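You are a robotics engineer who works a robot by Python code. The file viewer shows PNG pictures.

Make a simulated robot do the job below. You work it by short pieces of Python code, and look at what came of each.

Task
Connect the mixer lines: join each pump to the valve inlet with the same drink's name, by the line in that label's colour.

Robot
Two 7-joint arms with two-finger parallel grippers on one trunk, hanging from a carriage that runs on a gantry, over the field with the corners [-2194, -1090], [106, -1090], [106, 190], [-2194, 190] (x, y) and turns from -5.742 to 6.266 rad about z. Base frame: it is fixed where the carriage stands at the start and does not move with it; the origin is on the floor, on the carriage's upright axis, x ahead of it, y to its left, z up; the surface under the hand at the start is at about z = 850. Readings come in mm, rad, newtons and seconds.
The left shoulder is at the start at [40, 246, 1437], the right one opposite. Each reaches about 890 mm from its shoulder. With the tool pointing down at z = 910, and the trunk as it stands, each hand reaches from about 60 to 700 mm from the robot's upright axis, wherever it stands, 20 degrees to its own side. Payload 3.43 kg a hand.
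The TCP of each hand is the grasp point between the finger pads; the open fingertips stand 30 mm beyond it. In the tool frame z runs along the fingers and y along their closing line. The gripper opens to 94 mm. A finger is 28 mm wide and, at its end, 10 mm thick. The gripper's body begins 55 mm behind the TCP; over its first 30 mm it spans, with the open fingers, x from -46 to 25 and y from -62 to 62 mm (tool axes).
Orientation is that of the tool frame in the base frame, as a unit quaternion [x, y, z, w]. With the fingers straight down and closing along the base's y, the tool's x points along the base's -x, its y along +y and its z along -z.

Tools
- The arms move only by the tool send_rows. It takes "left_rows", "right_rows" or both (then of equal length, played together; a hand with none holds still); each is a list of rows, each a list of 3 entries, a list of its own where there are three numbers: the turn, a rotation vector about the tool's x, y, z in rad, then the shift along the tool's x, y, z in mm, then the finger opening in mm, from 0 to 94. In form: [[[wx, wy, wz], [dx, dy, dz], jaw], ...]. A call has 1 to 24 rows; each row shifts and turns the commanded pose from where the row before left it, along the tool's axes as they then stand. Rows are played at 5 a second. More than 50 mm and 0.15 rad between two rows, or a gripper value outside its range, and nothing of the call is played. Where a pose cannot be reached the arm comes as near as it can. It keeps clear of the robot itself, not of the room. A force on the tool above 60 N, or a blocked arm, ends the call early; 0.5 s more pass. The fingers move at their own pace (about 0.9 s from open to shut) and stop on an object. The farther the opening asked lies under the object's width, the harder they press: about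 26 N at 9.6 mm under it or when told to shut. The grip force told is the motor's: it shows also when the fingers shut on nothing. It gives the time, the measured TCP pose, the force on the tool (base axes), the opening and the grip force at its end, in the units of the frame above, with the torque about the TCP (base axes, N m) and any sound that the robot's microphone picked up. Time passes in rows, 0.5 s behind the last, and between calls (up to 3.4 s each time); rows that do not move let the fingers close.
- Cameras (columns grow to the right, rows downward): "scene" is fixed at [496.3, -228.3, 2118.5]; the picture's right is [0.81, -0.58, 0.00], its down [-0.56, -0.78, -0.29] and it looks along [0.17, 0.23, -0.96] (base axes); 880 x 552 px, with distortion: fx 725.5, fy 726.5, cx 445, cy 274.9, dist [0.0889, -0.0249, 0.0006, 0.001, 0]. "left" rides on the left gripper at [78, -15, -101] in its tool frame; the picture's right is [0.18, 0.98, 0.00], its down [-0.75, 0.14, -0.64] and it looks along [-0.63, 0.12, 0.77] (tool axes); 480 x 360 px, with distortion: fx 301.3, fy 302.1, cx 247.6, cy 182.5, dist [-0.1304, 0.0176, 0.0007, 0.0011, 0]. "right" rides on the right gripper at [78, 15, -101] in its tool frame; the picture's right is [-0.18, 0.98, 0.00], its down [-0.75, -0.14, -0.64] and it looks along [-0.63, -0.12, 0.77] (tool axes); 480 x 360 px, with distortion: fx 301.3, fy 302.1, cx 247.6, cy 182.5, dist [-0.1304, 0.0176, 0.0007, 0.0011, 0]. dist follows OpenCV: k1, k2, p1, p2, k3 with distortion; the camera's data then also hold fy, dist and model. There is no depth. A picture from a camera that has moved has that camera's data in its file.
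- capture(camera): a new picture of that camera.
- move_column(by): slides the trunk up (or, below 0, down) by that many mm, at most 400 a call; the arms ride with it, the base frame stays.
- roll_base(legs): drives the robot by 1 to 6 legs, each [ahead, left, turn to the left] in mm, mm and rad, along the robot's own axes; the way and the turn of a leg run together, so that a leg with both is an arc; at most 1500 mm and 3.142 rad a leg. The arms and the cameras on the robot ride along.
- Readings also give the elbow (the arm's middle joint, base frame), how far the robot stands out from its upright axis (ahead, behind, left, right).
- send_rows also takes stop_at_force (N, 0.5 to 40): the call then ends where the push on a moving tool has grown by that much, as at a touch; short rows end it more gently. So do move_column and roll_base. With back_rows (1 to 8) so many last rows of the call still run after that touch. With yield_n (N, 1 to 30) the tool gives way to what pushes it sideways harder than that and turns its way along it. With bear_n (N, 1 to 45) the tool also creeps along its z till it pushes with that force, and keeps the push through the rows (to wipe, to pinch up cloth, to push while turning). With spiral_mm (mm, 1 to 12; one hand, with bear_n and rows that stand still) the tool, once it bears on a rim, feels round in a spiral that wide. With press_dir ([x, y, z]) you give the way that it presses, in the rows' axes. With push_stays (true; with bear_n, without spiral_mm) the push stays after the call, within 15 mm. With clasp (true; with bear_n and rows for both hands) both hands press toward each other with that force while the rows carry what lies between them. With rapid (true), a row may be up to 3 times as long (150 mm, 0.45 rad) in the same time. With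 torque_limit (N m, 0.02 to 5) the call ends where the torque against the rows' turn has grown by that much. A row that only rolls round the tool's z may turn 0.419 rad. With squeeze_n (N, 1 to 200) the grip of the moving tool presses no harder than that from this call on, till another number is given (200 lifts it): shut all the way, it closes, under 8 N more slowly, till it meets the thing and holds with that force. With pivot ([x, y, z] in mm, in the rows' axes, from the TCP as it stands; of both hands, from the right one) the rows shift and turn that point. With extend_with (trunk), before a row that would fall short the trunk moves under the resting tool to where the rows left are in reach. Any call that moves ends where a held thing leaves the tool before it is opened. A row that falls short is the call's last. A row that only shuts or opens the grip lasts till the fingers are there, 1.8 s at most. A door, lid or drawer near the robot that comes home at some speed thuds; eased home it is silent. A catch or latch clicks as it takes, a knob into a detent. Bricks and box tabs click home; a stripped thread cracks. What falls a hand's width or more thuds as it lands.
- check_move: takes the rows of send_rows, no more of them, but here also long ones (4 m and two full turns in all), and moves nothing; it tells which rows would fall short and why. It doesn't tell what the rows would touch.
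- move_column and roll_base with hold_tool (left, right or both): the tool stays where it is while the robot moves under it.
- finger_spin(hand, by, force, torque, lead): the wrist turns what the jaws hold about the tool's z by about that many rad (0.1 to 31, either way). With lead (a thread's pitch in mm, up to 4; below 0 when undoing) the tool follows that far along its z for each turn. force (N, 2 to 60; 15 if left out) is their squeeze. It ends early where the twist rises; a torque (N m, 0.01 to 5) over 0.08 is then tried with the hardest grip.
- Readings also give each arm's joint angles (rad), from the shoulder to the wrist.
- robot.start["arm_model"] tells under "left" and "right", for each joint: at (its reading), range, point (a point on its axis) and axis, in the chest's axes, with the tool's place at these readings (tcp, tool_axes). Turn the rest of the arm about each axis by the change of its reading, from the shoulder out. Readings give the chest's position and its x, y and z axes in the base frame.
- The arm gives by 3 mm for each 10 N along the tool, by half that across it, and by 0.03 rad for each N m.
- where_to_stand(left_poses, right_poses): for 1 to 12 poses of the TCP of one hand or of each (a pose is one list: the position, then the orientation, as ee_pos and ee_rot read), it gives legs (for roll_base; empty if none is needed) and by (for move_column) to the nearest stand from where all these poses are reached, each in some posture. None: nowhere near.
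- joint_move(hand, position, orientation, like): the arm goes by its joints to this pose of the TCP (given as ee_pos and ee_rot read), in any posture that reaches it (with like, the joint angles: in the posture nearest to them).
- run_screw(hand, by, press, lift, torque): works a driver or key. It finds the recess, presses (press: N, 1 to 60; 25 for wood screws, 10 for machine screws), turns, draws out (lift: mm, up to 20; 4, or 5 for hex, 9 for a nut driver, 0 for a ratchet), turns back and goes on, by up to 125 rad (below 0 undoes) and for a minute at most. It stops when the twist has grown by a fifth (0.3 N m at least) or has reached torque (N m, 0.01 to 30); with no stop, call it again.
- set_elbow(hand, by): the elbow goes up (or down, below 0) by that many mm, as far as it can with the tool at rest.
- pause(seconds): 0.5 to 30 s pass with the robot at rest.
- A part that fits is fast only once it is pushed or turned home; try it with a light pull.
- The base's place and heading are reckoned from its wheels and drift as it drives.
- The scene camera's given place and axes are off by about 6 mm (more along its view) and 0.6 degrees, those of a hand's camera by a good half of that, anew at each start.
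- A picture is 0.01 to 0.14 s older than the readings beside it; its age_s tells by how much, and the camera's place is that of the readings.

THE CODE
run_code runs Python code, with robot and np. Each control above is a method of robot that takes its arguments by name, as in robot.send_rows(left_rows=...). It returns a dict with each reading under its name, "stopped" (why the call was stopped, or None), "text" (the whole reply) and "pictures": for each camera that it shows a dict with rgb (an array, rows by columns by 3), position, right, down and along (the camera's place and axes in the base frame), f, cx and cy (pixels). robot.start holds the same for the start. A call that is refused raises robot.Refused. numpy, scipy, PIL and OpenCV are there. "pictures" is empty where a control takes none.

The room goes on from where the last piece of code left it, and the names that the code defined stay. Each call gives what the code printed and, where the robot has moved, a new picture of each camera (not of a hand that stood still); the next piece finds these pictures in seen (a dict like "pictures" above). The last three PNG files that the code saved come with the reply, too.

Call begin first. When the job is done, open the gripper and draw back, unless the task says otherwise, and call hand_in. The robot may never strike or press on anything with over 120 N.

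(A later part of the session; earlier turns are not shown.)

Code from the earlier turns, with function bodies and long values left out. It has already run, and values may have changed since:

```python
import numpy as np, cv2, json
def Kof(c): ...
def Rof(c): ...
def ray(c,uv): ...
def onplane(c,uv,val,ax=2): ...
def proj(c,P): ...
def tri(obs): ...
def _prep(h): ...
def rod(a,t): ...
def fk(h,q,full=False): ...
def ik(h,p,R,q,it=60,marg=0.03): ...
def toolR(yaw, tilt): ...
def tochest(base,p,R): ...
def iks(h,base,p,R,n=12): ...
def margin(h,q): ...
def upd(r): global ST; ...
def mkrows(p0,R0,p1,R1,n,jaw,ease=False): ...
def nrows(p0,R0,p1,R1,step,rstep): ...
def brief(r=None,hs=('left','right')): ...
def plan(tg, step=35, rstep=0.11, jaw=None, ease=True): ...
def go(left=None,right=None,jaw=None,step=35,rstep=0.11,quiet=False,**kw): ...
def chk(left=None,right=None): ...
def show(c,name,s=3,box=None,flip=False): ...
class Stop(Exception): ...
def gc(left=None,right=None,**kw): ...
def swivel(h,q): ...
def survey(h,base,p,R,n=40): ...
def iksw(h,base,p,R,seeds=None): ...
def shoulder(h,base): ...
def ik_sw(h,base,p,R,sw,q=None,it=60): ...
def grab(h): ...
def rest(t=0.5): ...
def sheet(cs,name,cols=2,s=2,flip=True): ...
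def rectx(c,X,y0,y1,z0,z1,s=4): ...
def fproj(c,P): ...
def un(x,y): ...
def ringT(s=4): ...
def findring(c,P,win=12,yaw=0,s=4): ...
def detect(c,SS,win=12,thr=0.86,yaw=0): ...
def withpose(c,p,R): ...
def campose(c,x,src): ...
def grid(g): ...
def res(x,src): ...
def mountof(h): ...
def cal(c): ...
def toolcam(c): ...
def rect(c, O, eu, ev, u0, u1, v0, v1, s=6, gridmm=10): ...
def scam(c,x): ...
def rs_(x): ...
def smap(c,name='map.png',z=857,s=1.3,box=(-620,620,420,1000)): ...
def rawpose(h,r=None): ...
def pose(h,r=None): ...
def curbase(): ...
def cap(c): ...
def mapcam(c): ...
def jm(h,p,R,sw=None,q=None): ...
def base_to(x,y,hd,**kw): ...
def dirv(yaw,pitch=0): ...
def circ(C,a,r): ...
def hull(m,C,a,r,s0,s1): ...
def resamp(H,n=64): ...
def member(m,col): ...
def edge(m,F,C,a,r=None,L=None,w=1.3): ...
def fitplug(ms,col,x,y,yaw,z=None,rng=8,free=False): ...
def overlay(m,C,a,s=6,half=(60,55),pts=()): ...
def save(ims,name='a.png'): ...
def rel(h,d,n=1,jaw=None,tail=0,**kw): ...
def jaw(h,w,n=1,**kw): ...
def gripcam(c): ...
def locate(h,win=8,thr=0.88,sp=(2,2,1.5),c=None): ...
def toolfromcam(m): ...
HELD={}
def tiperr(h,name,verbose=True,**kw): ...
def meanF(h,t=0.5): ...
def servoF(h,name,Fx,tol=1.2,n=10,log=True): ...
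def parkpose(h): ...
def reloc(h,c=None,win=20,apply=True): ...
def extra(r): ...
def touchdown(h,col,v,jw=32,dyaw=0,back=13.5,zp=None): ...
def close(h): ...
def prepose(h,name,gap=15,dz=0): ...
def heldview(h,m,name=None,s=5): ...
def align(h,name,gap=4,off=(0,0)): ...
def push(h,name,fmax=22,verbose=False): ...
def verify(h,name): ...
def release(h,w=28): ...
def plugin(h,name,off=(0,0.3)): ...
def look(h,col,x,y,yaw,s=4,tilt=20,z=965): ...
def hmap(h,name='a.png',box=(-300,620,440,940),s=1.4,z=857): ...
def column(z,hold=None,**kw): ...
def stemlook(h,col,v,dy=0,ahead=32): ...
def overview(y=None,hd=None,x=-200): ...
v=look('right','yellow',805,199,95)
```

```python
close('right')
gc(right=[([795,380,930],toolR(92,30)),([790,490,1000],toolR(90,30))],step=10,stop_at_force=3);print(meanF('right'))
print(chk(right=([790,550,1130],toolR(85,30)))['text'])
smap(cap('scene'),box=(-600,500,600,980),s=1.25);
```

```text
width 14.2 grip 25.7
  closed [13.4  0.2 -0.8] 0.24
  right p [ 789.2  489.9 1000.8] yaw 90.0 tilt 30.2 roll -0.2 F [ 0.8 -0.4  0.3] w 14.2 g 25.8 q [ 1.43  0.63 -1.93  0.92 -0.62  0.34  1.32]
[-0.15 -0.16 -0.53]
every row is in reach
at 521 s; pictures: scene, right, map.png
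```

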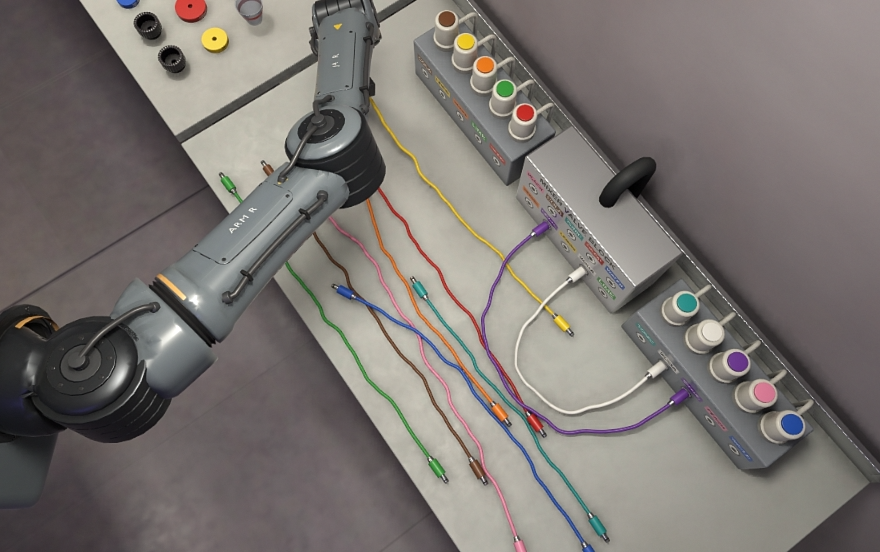

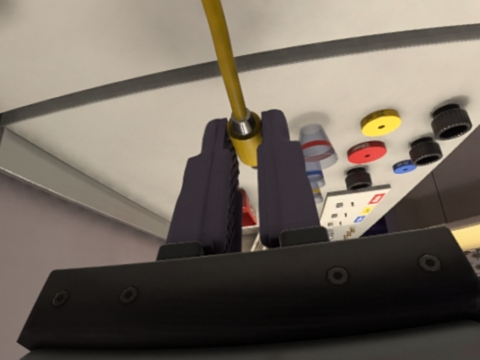

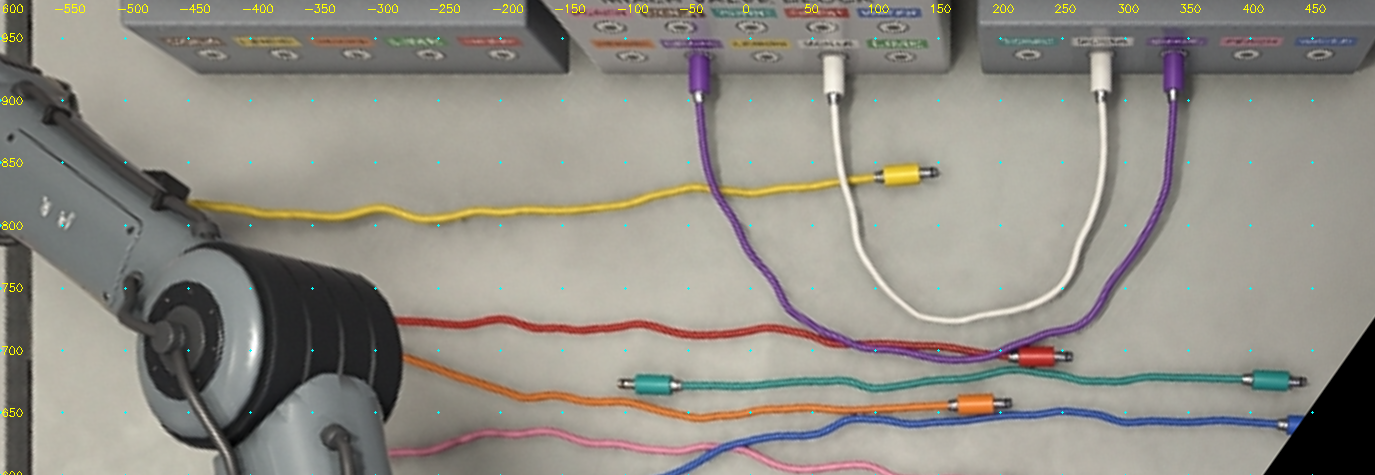

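```python
gc(right=([790,545,1100],toolR(88,30)),step=10,stop_at_force=3);print(meanF('right'))
smap(cap('scene'),box=(-400,300,650,980),s=1.8);
```

```text
right p [ 790.6  545.5 1100. ] yaw 88.2 tilt 29.7 roll 0.1 F [-0.1  0.3 -0.5] w 14.2 g 26.2 q [ 1.58  0.51 -1.9   0.81 -0.81  0.39  1.36]
[ 0.23 -0.15 -0.22]
at 526 s; pictures: scene, right, map.png
```

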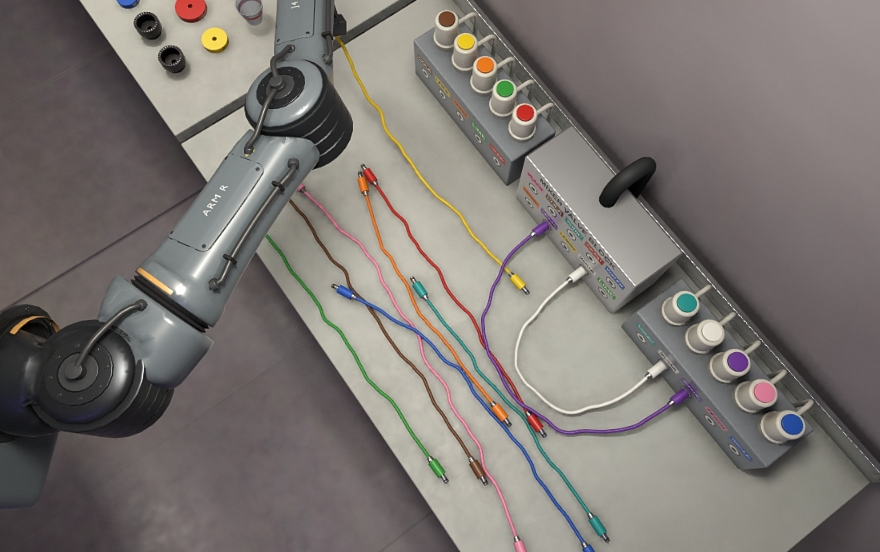

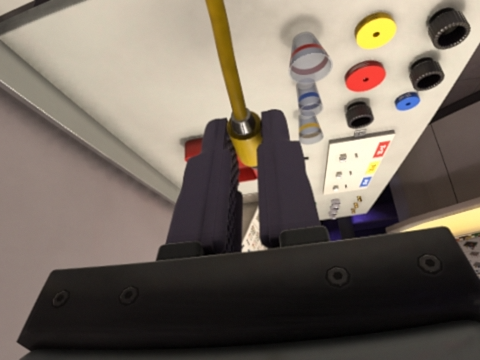

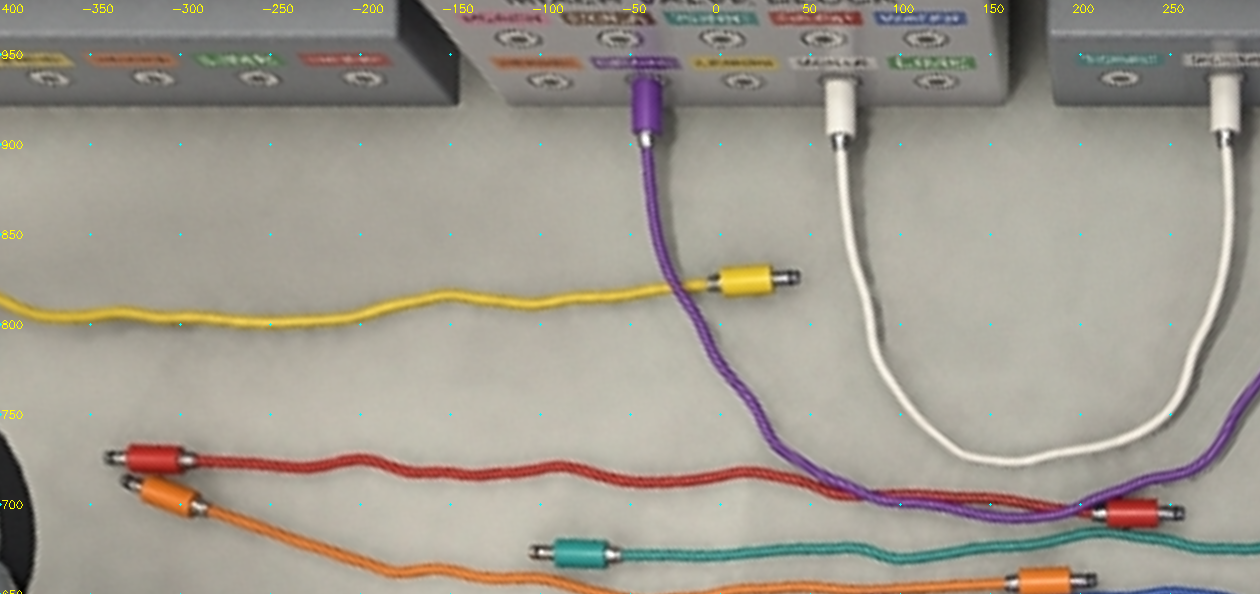

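```python
gc(right=[([830,420,1130],toolR(60,30)),([855,355,1090],toolR(10,30)),prepose('right','Pyellow',18,70),prepose('right','Pyellow',14)],step=18,rstep=0.07);rest()
e,m,n=tiperr('right','Pyellow')
plugin('right','Pyellow',off=(0,0.3))
```

```text
right p [864.8 349.3 923.1] yaw 0.0 tilt 30.0 roll 0.2 F [ 0.2 -0.2 -1.4] w 14.1 g 25.9 q [ 1.26  0.65 -1.85  0.89 -0.82 -0.39  2.67]
  tip-socket [-14.9  -0.2  -0.8] axis yaw 0.1 pitch -0.0 rings 3 corr [ 0.1  0.8 -0.2] rms 0.01
  aligned [-4.  -0.3  0.3] rings 4
  stopped: None ['heard: snap']
  depth/force -1.1/-0 1.1/0 3.0/3 3.4/3 6.1/3 7.5/4 8.4/7 9.2/10 9.2/10 9.4/9 9.9/12 13.5/9 13.8/13 13.9/17 snap True e [13.9  0.1 -0.4] F [-16.59  -1.29   3.84]
  pull F [ 5.5   1.41 -1.28] e [13.7  0.   0.7]
Pyellow OK 5
at 570 s; pictures: scene, right, a.png
```

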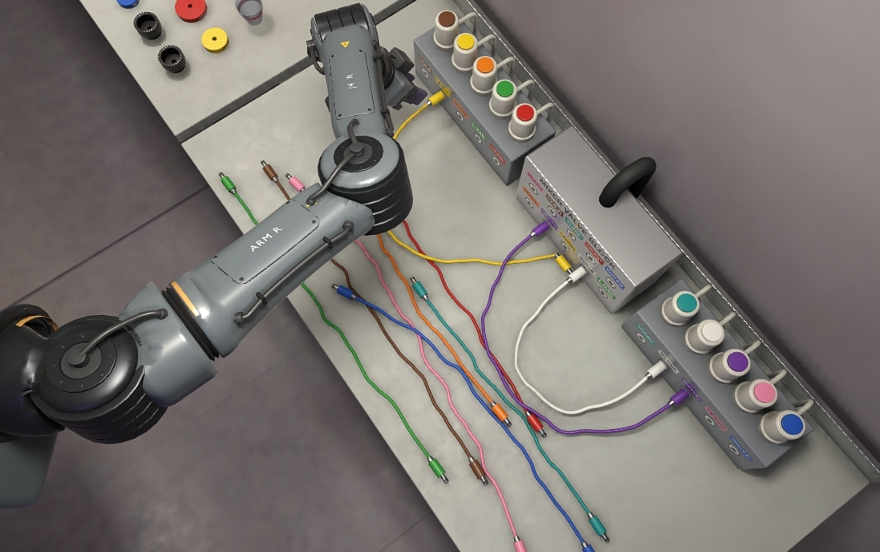

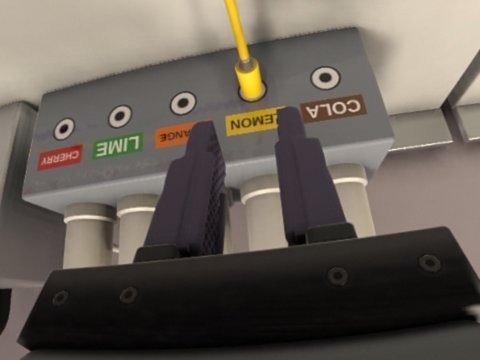

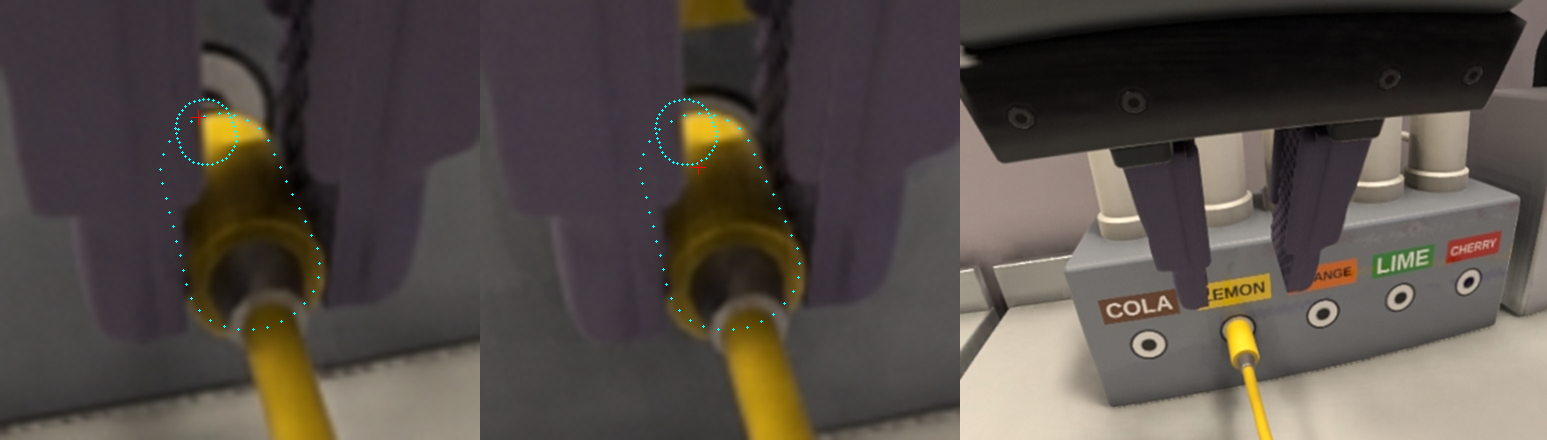

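```python
gc(right=([740,60,1040],toolR(0,10)),jaw=94,quiet=True);rest();reloc('right')
hmap('right',box=(-330,150,620,940),s=2.6);
```

```text
reloc 7 [-0.9  1.2 -0.4 -0.5 -0.   0.7] rms 0.02
at 572 s; pictures: scene, right, a.png
```

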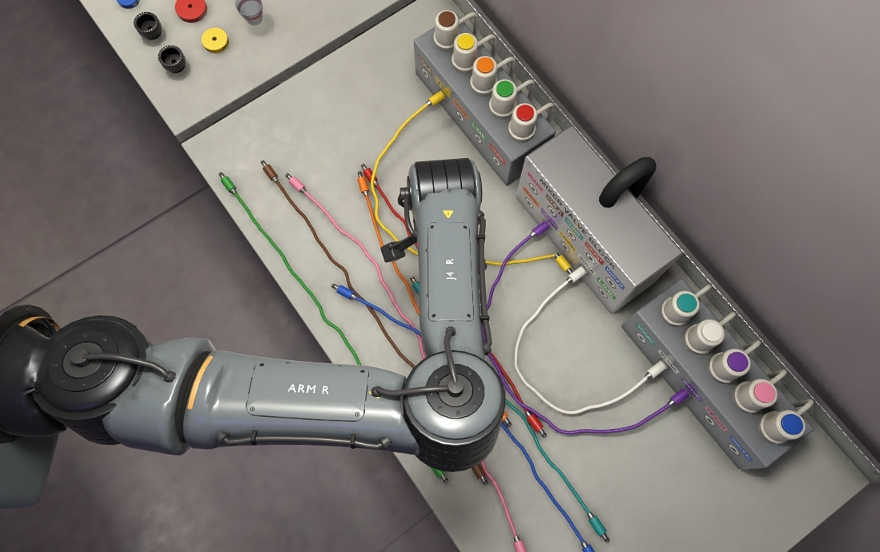

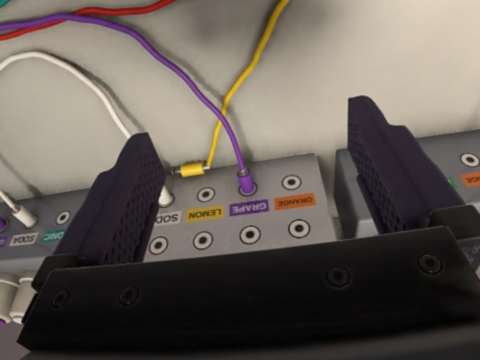

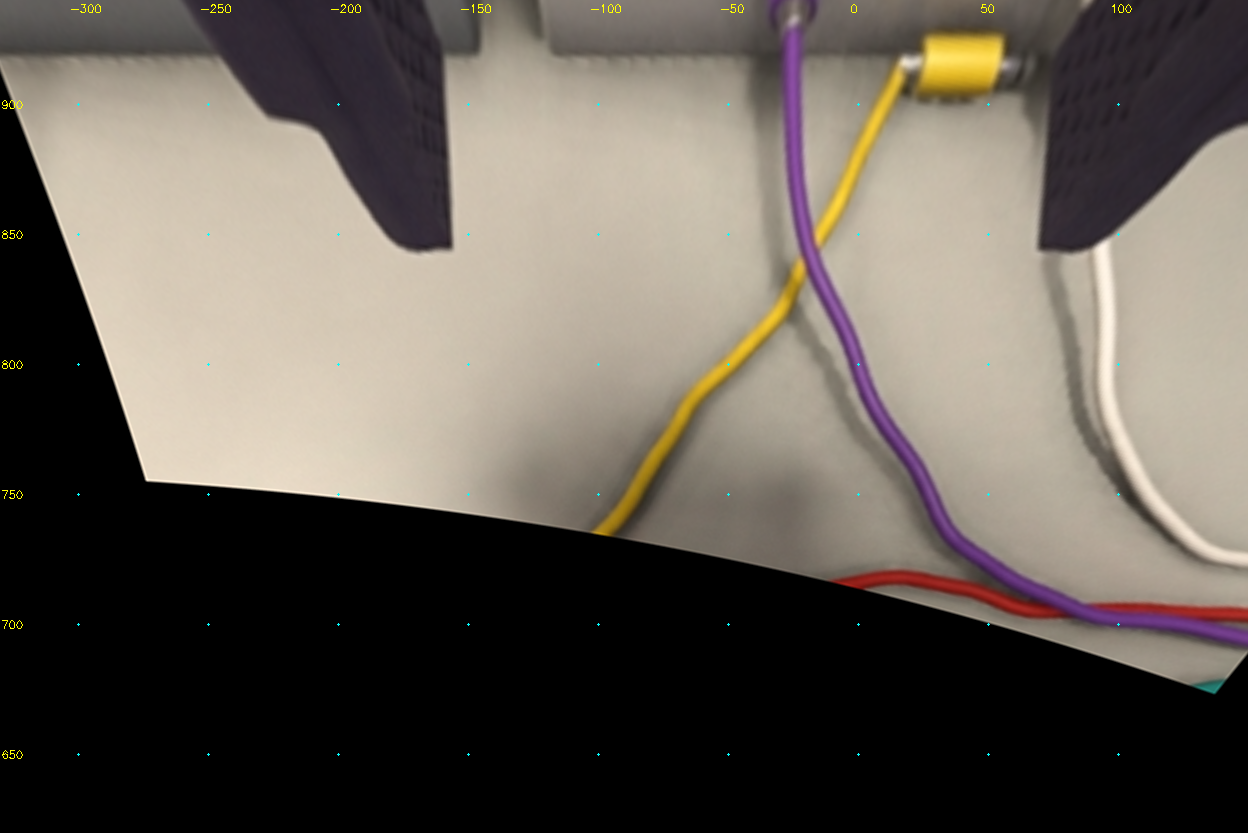

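```python
Rp=toolR(-20,22)
gc(right=[([850,5,990],Rp),([872,0,935],Rp)],jaw=14,step=20);rest()
c=cap('right');m1=mapcam(c)
im=rect(m1,[0,0,857],[0,-1,0],[1,0,0],-60,80,810,930,6,10);save([im])
```

```text
right p [873.7  -0.8 932.1] yaw -20.2 tilt 21.8 roll -0.3 F [ 0.1  0.4 -0.4] w 14.0 g 0.2 q [ 1.13  1.36 -1.79  1.25 -0.76 -0.24  2.69]
at 575 s; pictures: scene, right, a.png
```

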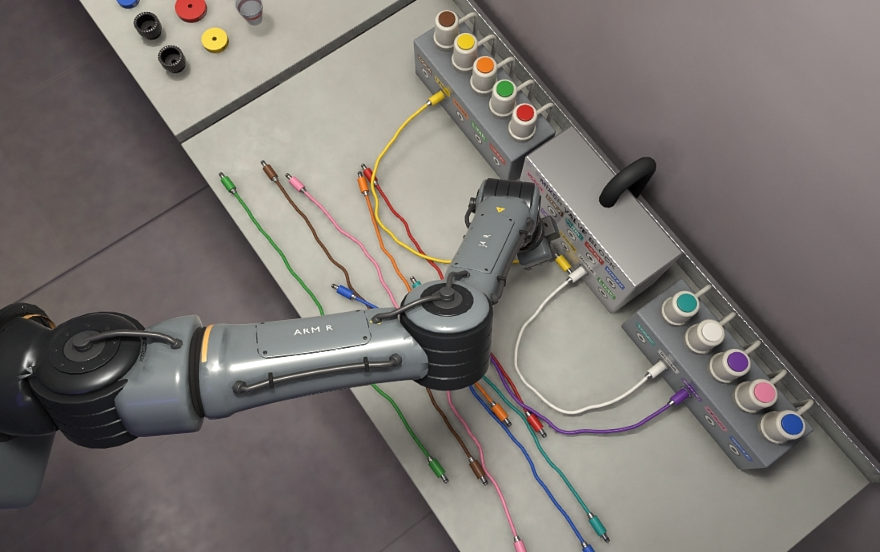

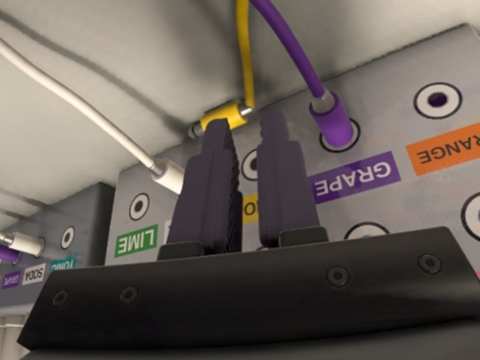

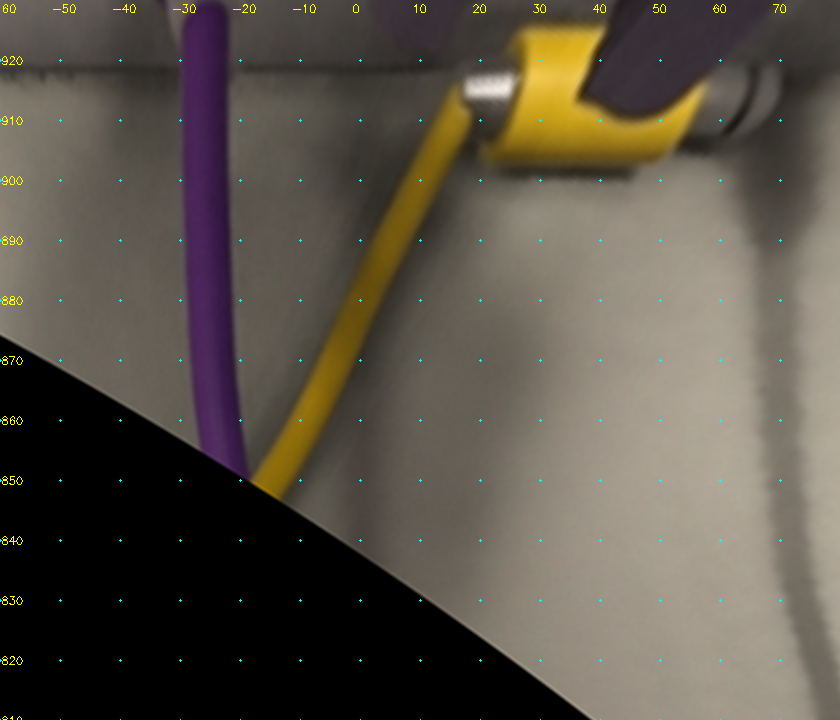

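```python
p,R=toolfromcam(m1);rel('right',np.r_[np.array([879,-4.0])-p[:2],0],2)
r=rel('right',(0,0,890-pose('right')[0][2]),12,stop_at_force=3);brief(hs=('right',))
if not r['stopped']:
    r=rel('right',(0,0,-11),14,stop_at_force=3);brief(hs=('right',))
c1=cap('right')
if pose('right')[0][2]<886:
    jaw('right',0,3);brief(hs=('right',));c2=cap('right');save([c['rgb'][::-1,::-1] for c in(c1,c2)])
```

```text
right p [877.9  -3.5 890.1] yaw -20.2 tilt 21.9 roll -0.3 F [ 1.2  0.1 -0.7] w 14.0 g 0.1 q [ 1.03  1.27 -1.81  1.11 -0.66 -0.19  2.69]
  stopped: stopped in row 13 (right hand): the force on the tool changed by as much as was asked; the commanded pose now lies on the row's line, as far along as the tool got []
  right p [876.9  -2.9 882.9] yaw -20.2 tilt 21.9 roll -0.3 F [-0.5 -0.4 -0.8] w 14.0 g 0.0 q [ 1.02  1.25 -1.8   1.1  -0.65 -0.18  2.7 ]
  right p [876.9  -2.9 882.9] yaw -20.2 tilt 21.9 roll -0.3 F [ 0.3 -0.5 -0.2] w 5.3 g 26.3 q [ 1.02  1.25 -1.8   1.1  -0.65 -0.18  2.7 ]
at 583 s; pictures: scene, right, a.png
```

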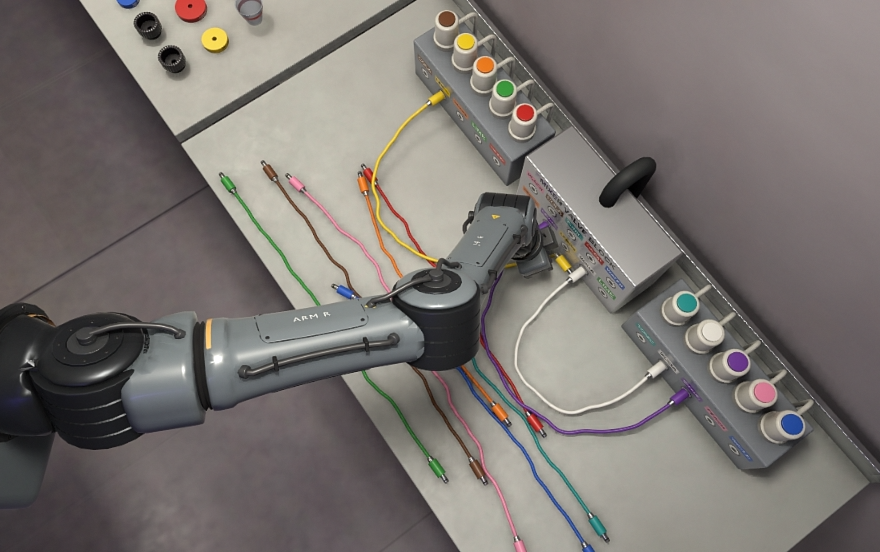

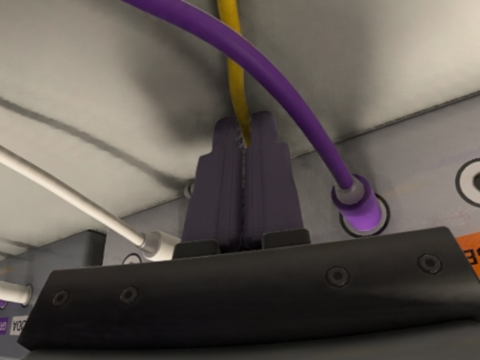

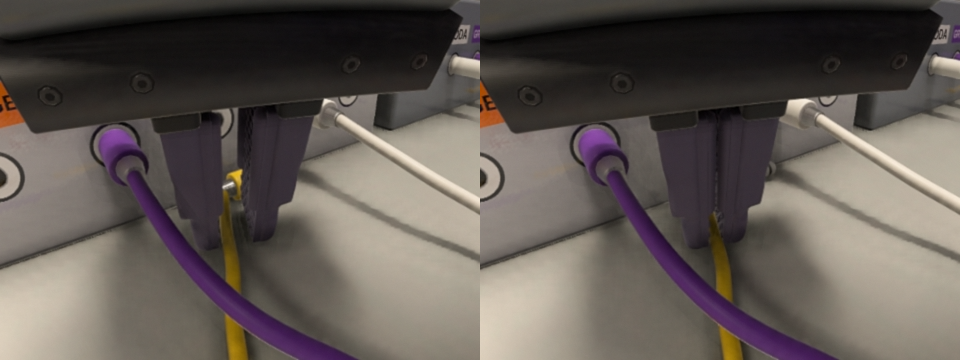

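```python
rel('right',(0,0,3),1)
gc(right=[([830,-18,886],None),([772,-28,886],toolR(-18,22)),([800,-16,885],None)],step=5,stop_at_force=4);rest()
s1=cap('scene')
rel('right',(0,0,-1.5),2,stop_at_force=3);jaw('right',14,4);rest(1)
rel('right',(0,0,60),8);rel('right',(-30,0,40),3);jaw('right',70,3);rest()
hmap('right',box=(-100,120,740,930),s=4);
```

```text
right p [800.2 -17.7 883.3] yaw -18.1 tilt 22.2 roll 0.2 F [ 0.3  0.8 -0.1] w 5.3 g 26.1 q [ 0.93  1.44 -1.79  1.46 -0.57 -0.36  2.74]
at 599 s; pictures: scene, right, a.png
```

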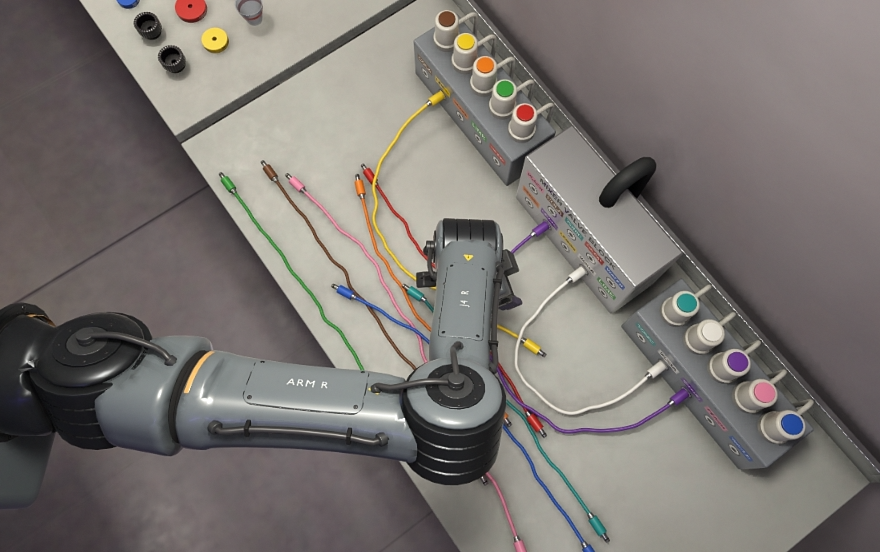

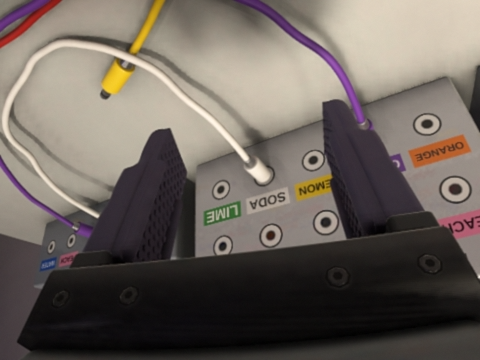

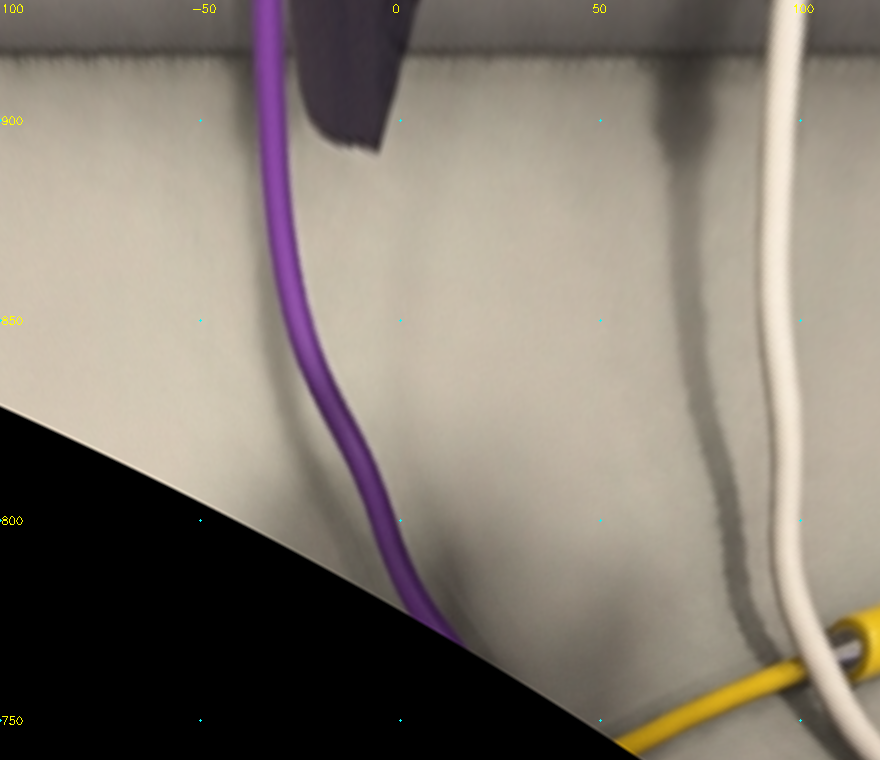

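```python
gc(right=parkpose('right'),quiet=True)
sc_=overview(0,0)
base_to(92,-80,-45)
gc(left=([720,-60,1040],toolR(-25,15)),jaw=94,quiet=True);rest();reloc('left')
hmap('left',box=(-120,280,640,930),s=3);
```

```text
base None [] [-210.    -8.8    1.5 1397.1]
base None [] [  94.6  -82.2  -45.4 1397.2]
  reloc 4 [ 1.1 -0.6  0.4  0.  -0.3 -0. ] rms 0.01
at 614 s; pictures: scene, right, left, map.png, a.png
```

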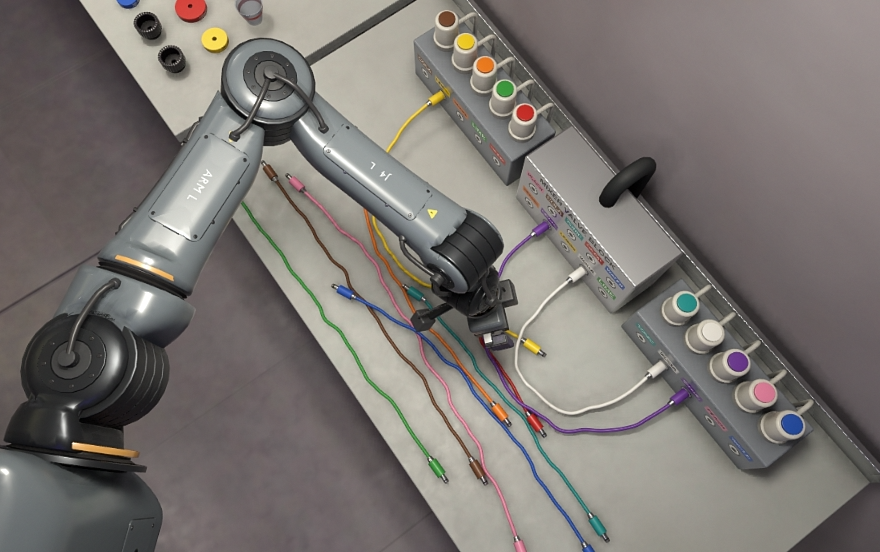

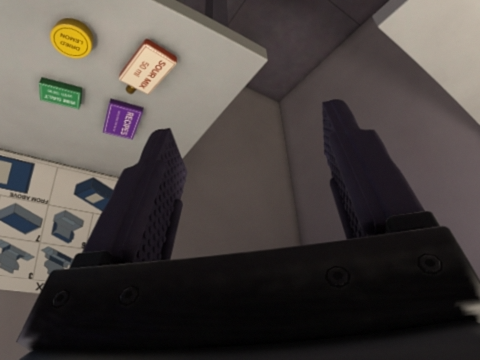

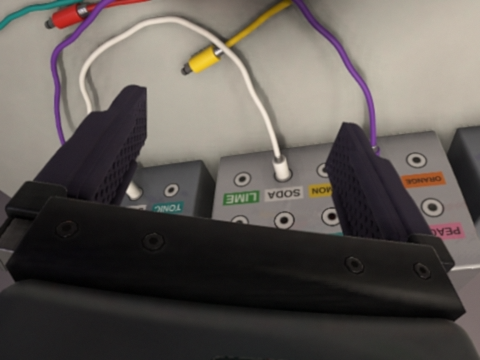

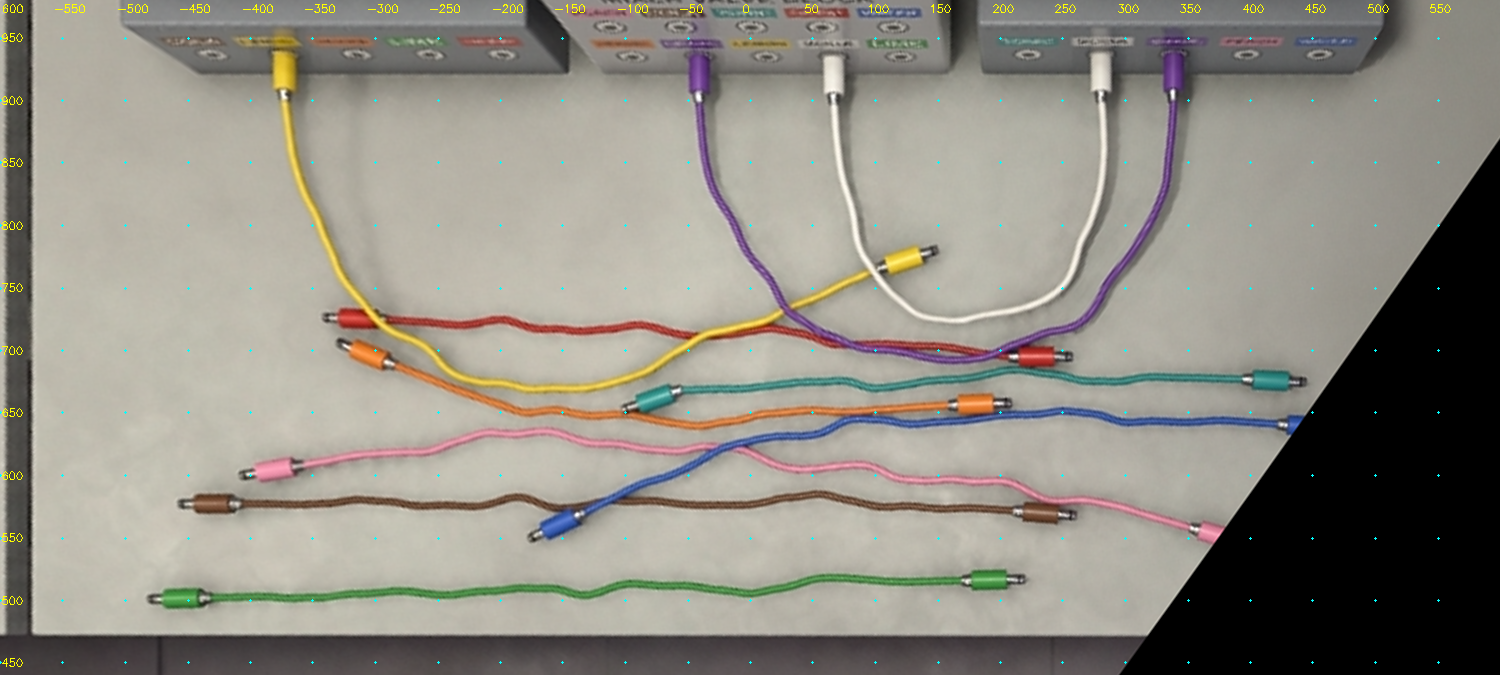

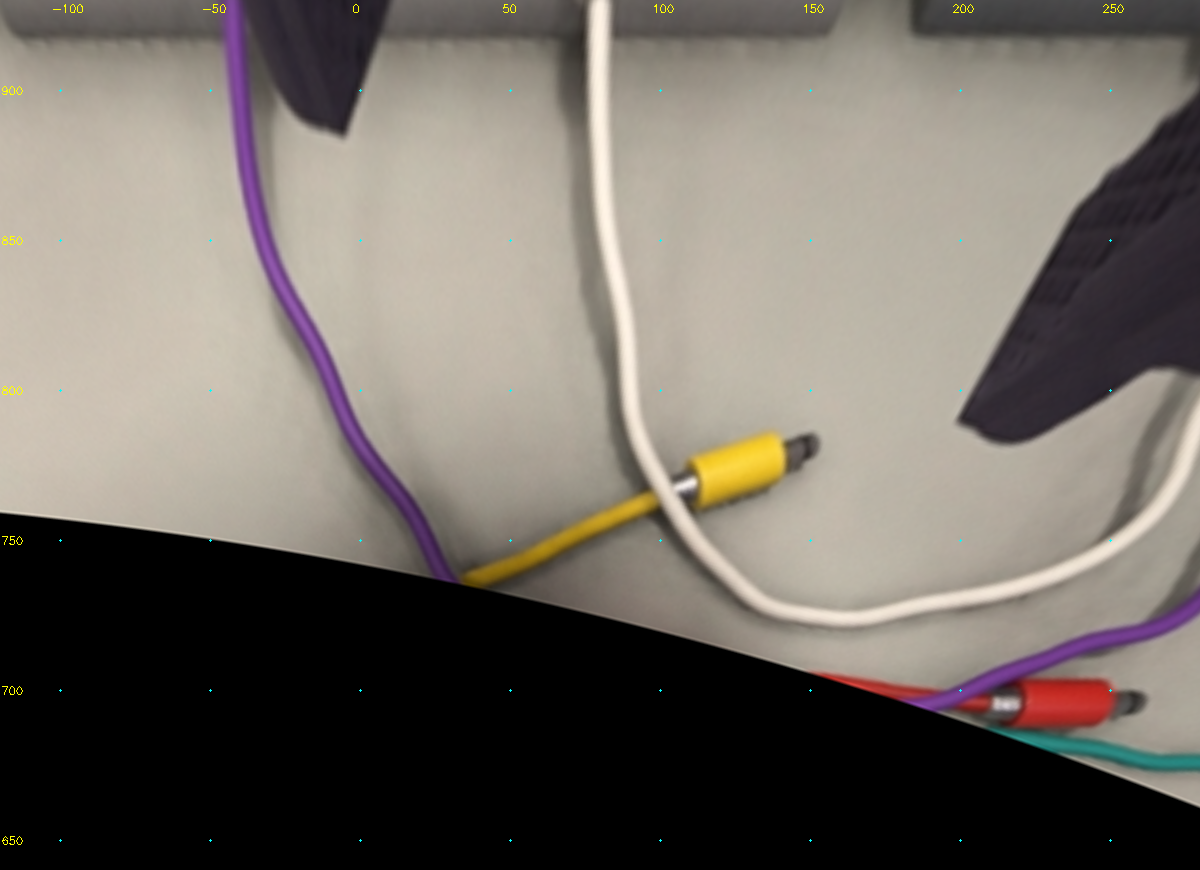

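```python
Rp=toolR(-66,8)
gc(left=[([752,-70,990],Rp),([755,-76,915],Rp)],jaw=16,step=20,quiet=True);rest()
c=cap('left');m1=mapcam(c);p,R=toolfromcam(m1);print(p,p+R@[0,0,27.6])
im=rect(m1,[0,0,857],[0,-1,0],[1,0,0],10,150,700,810,6,10);save([im])
```

```text
[754.5  -77.65 917.55] [755.81 -81.17 890.21]
at 617 s; pictures: scene, left, a.png
```

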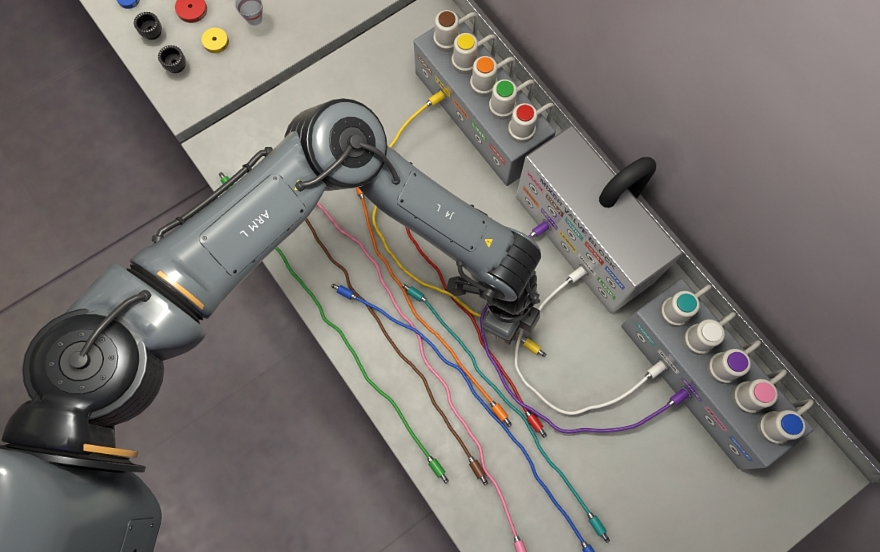

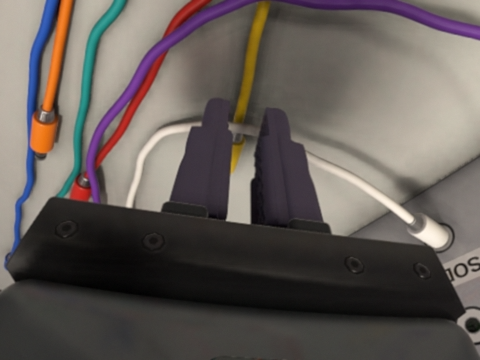

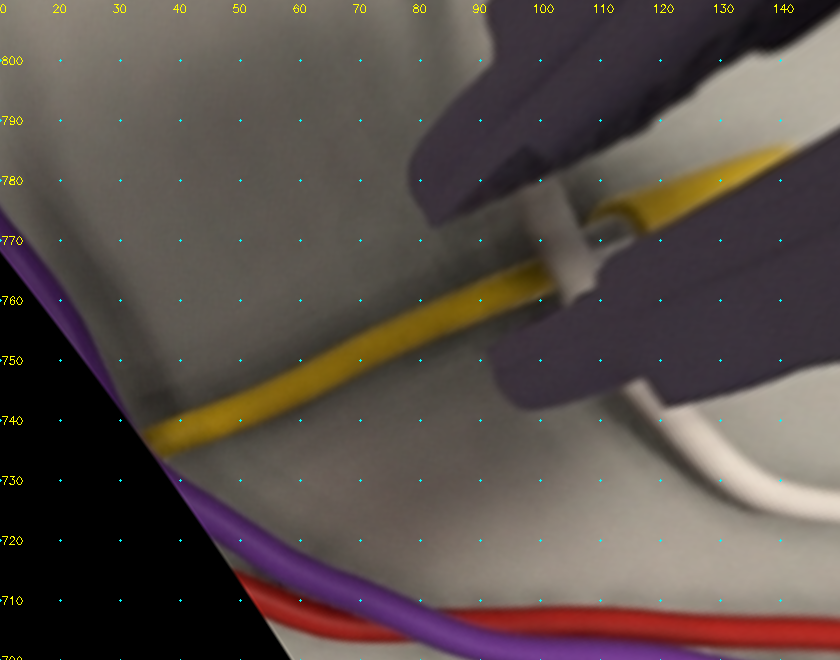

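```python
rel('left',(-3.3,6,0),2)
r=rel('left',(0,0,889-pose('left')[0][2]),8,stop_at_force=3)
if not r['stopped']: r=rel('left',(0,0,-11),14,stop_at_force=3)
brief(hs=('left',))
if pose('left')[0][2]>885: raise Stop('high')
jaw('left',0,3);brief(hs=('left',))
rel('left',(0,0,2.5),1)
gc(left=[([762,-45,885],toolR(-60,8)),([785,-18,885],toolR(-30,8))],step=5,rstep=0.04,stop_at_force=4);rest()
c1=cap('left');s1=cap('scene')
gc(left=([790,-18,970],toolR(-30,8)),step=8,stop_at_force=4);rest()
show(c1,'a.png',1.3,flip=True)
```

```text
stopped: stopped in row 14 (left hand): the force on the tool changed by as much as was asked; the commanded pose now lies on the row's line, as far along as the tool got []
  left p [751.7 -71.7 882.7] yaw -66.1 tilt 7.8 roll -0.6 F [-0.6 -0.3 -0.4] w 15.7 g 0.0 q [ 1.3   1.08 -2.06  1.4  -0.7  -0.    1.55]
  left p [751.1 -71.5 881.8] yaw -66.1 tilt 7.9 roll -0.4 F [ 0.8 -0.5  0.6] w 5.2 g 25.5 q [ 1.3   1.09 -2.05  1.41 -0.7  -0.01  1.55]
  left p [785.1 -17.  887.2] yaw -30.2 tilt 8.3 roll -0.0 F [-0.7 -0.2  0. ] w 5.2 g 25.9 q [ 1.21  1.18 -1.92  1.36 -0.74 -0.07  2.04]
  left p [789.5 -16.  969.1] yaw -30.1 tilt 7.6 roll 0.1 F [-0.7  0.5 -0.8] w 5.2 g 25.7 q [ 1.38  1.29 -1.88  1.51 -0.96 -0.09  2.05]
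at 635 s; pictures: scene, left, a.png
```

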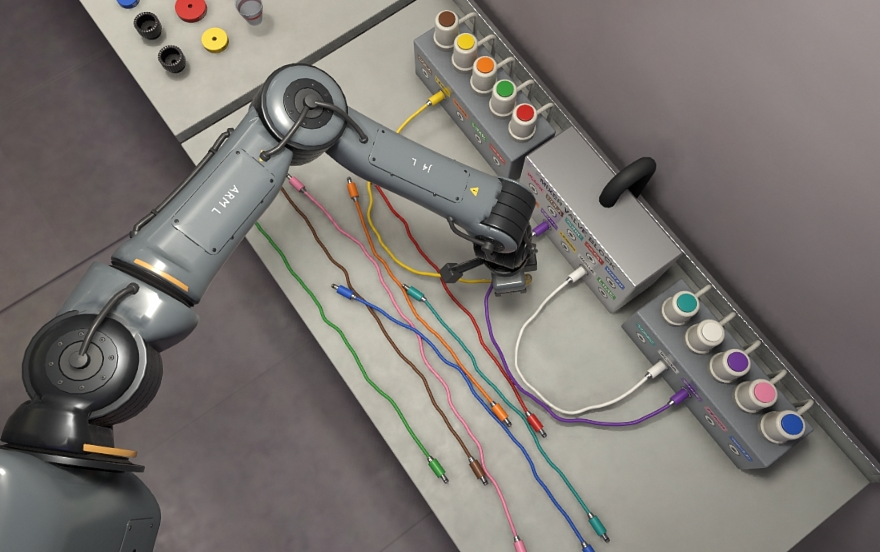

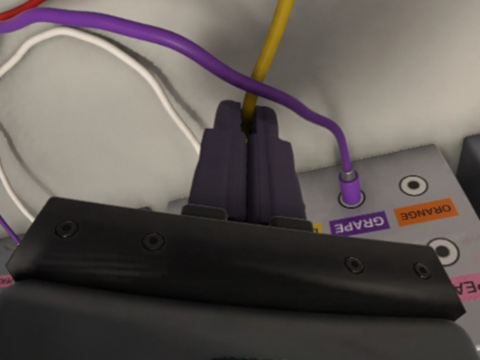

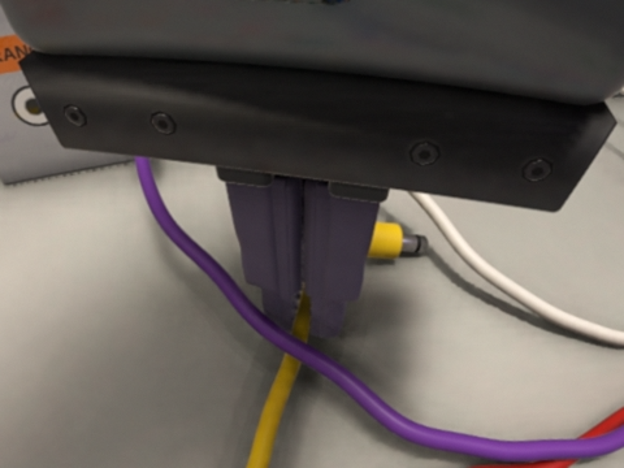

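```python
gc(left=[([795,-100,965],toolR(-70,8)),([802,-172,950],toolR(-80,8))],step=8,rstep=0.05,stop_at_force=4);rest()
s1=cap('scene')
gc(left=[([802,-172,922],None),([799,-150,895],None),([798,-143,887],None)],step=4,stop_at_force=3);rest()
s2=cap('scene')
save([cv2.resize(s['rgb'][290:450,480:700],None,fx=3,fy=3,interpolation=cv2.INTER_CUBIC) for s in(s1,s2)])
```

```text
left p [ 803.3 -175.3  950.8] yaw -79.7 tilt 7.8 roll 0.3 F [-1.1  0.4  0.6] w 5.2 g 26.1 q [ 1.4   0.85 -1.95  1.12 -0.93  0.14  1.3 ]
  stopped: stopped in row 12 (left hand): the force on the tool changed by as much as was asked; the commanded pose now lies on the row's line, as far along as the tool got []
  left p [ 803.2 -167.5  917.9] yaw -79.7 tilt 8.0 roll 0.3 F [0.3 0.3 2.3] w 5.2 g 26.4 q [ 1.37  0.83 -2.01  1.09 -0.84  0.17  1.32]
Traceback (most recent call last):
  File "code72", line 4, in <module>
    gc(left=[([802,-172,922],None),([799,-150,895],None),([798,-143,887],None)],step=4,stop_at_force=3);rest()
    ~~^^^^^^^^^^^^^^^^^^^^^^^^^^^^^^^^^^^^^^^^^^^^^^^^^^^^^^^^^^^^^^^^^^^^^^^^^^^^^^^^^^^^^^^^^^^^^^^^^
  File "code5", line 8, in gc
    if r['stopped'] or any('out of reach' in l for l in extra(r)): raise Stop(str(r['stopped'])+str(extra(r)))
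                                                                   ^^^^^^^^^^^^^^^^^^^^^^^^^^^^^^^^^^^^^^^^^^^
Stop: stopped in row 12 (left hand): the force on the tool changed by as much as was asked; the commanded pose now lies on the row's line, as far along as the tool got[]
at 649 s; pictures: scene, left
```

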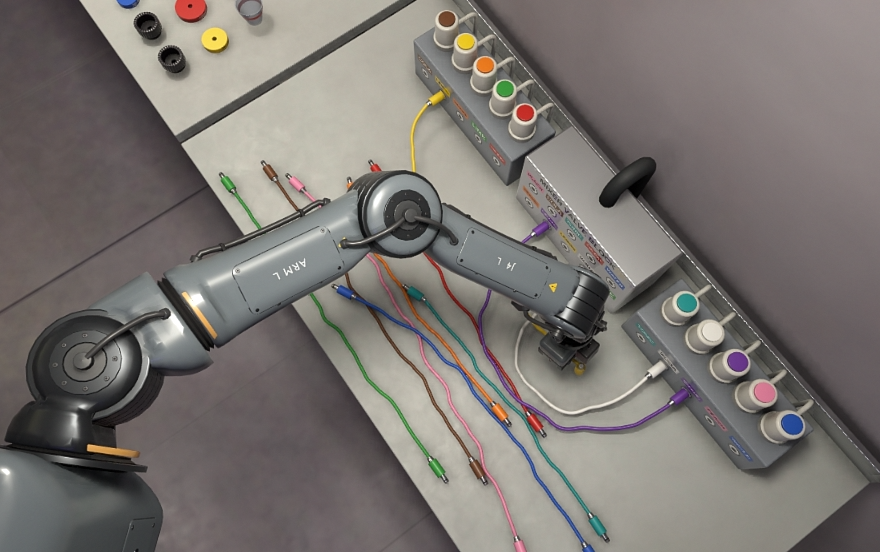

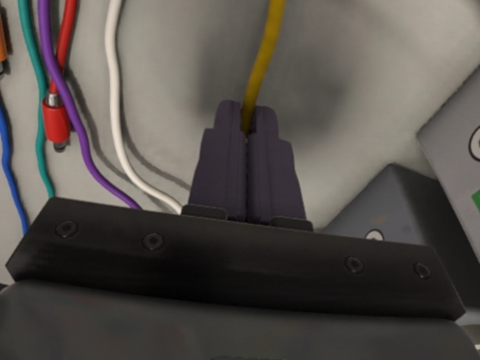

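```python
gc(left=[([800,-143,917],None),([798,-130,900],None),([797,-128,889],None)],step=3,stop_at_force=3);rest()
s2=cap('scene');show(s2,'a.png',4,(480,290,700,450))
```

```text
left p [ 795.5 -127.2  886.4] yaw -79.7 tilt 7.9 roll 0.2 F [-0.1  0.3 -0.1] w 5.2 g 25.9 q [ 1.3   0.9  -2.01  1.12 -0.78  0.14  1.29]
at 655 s; pictures: scene, left, a.png
```

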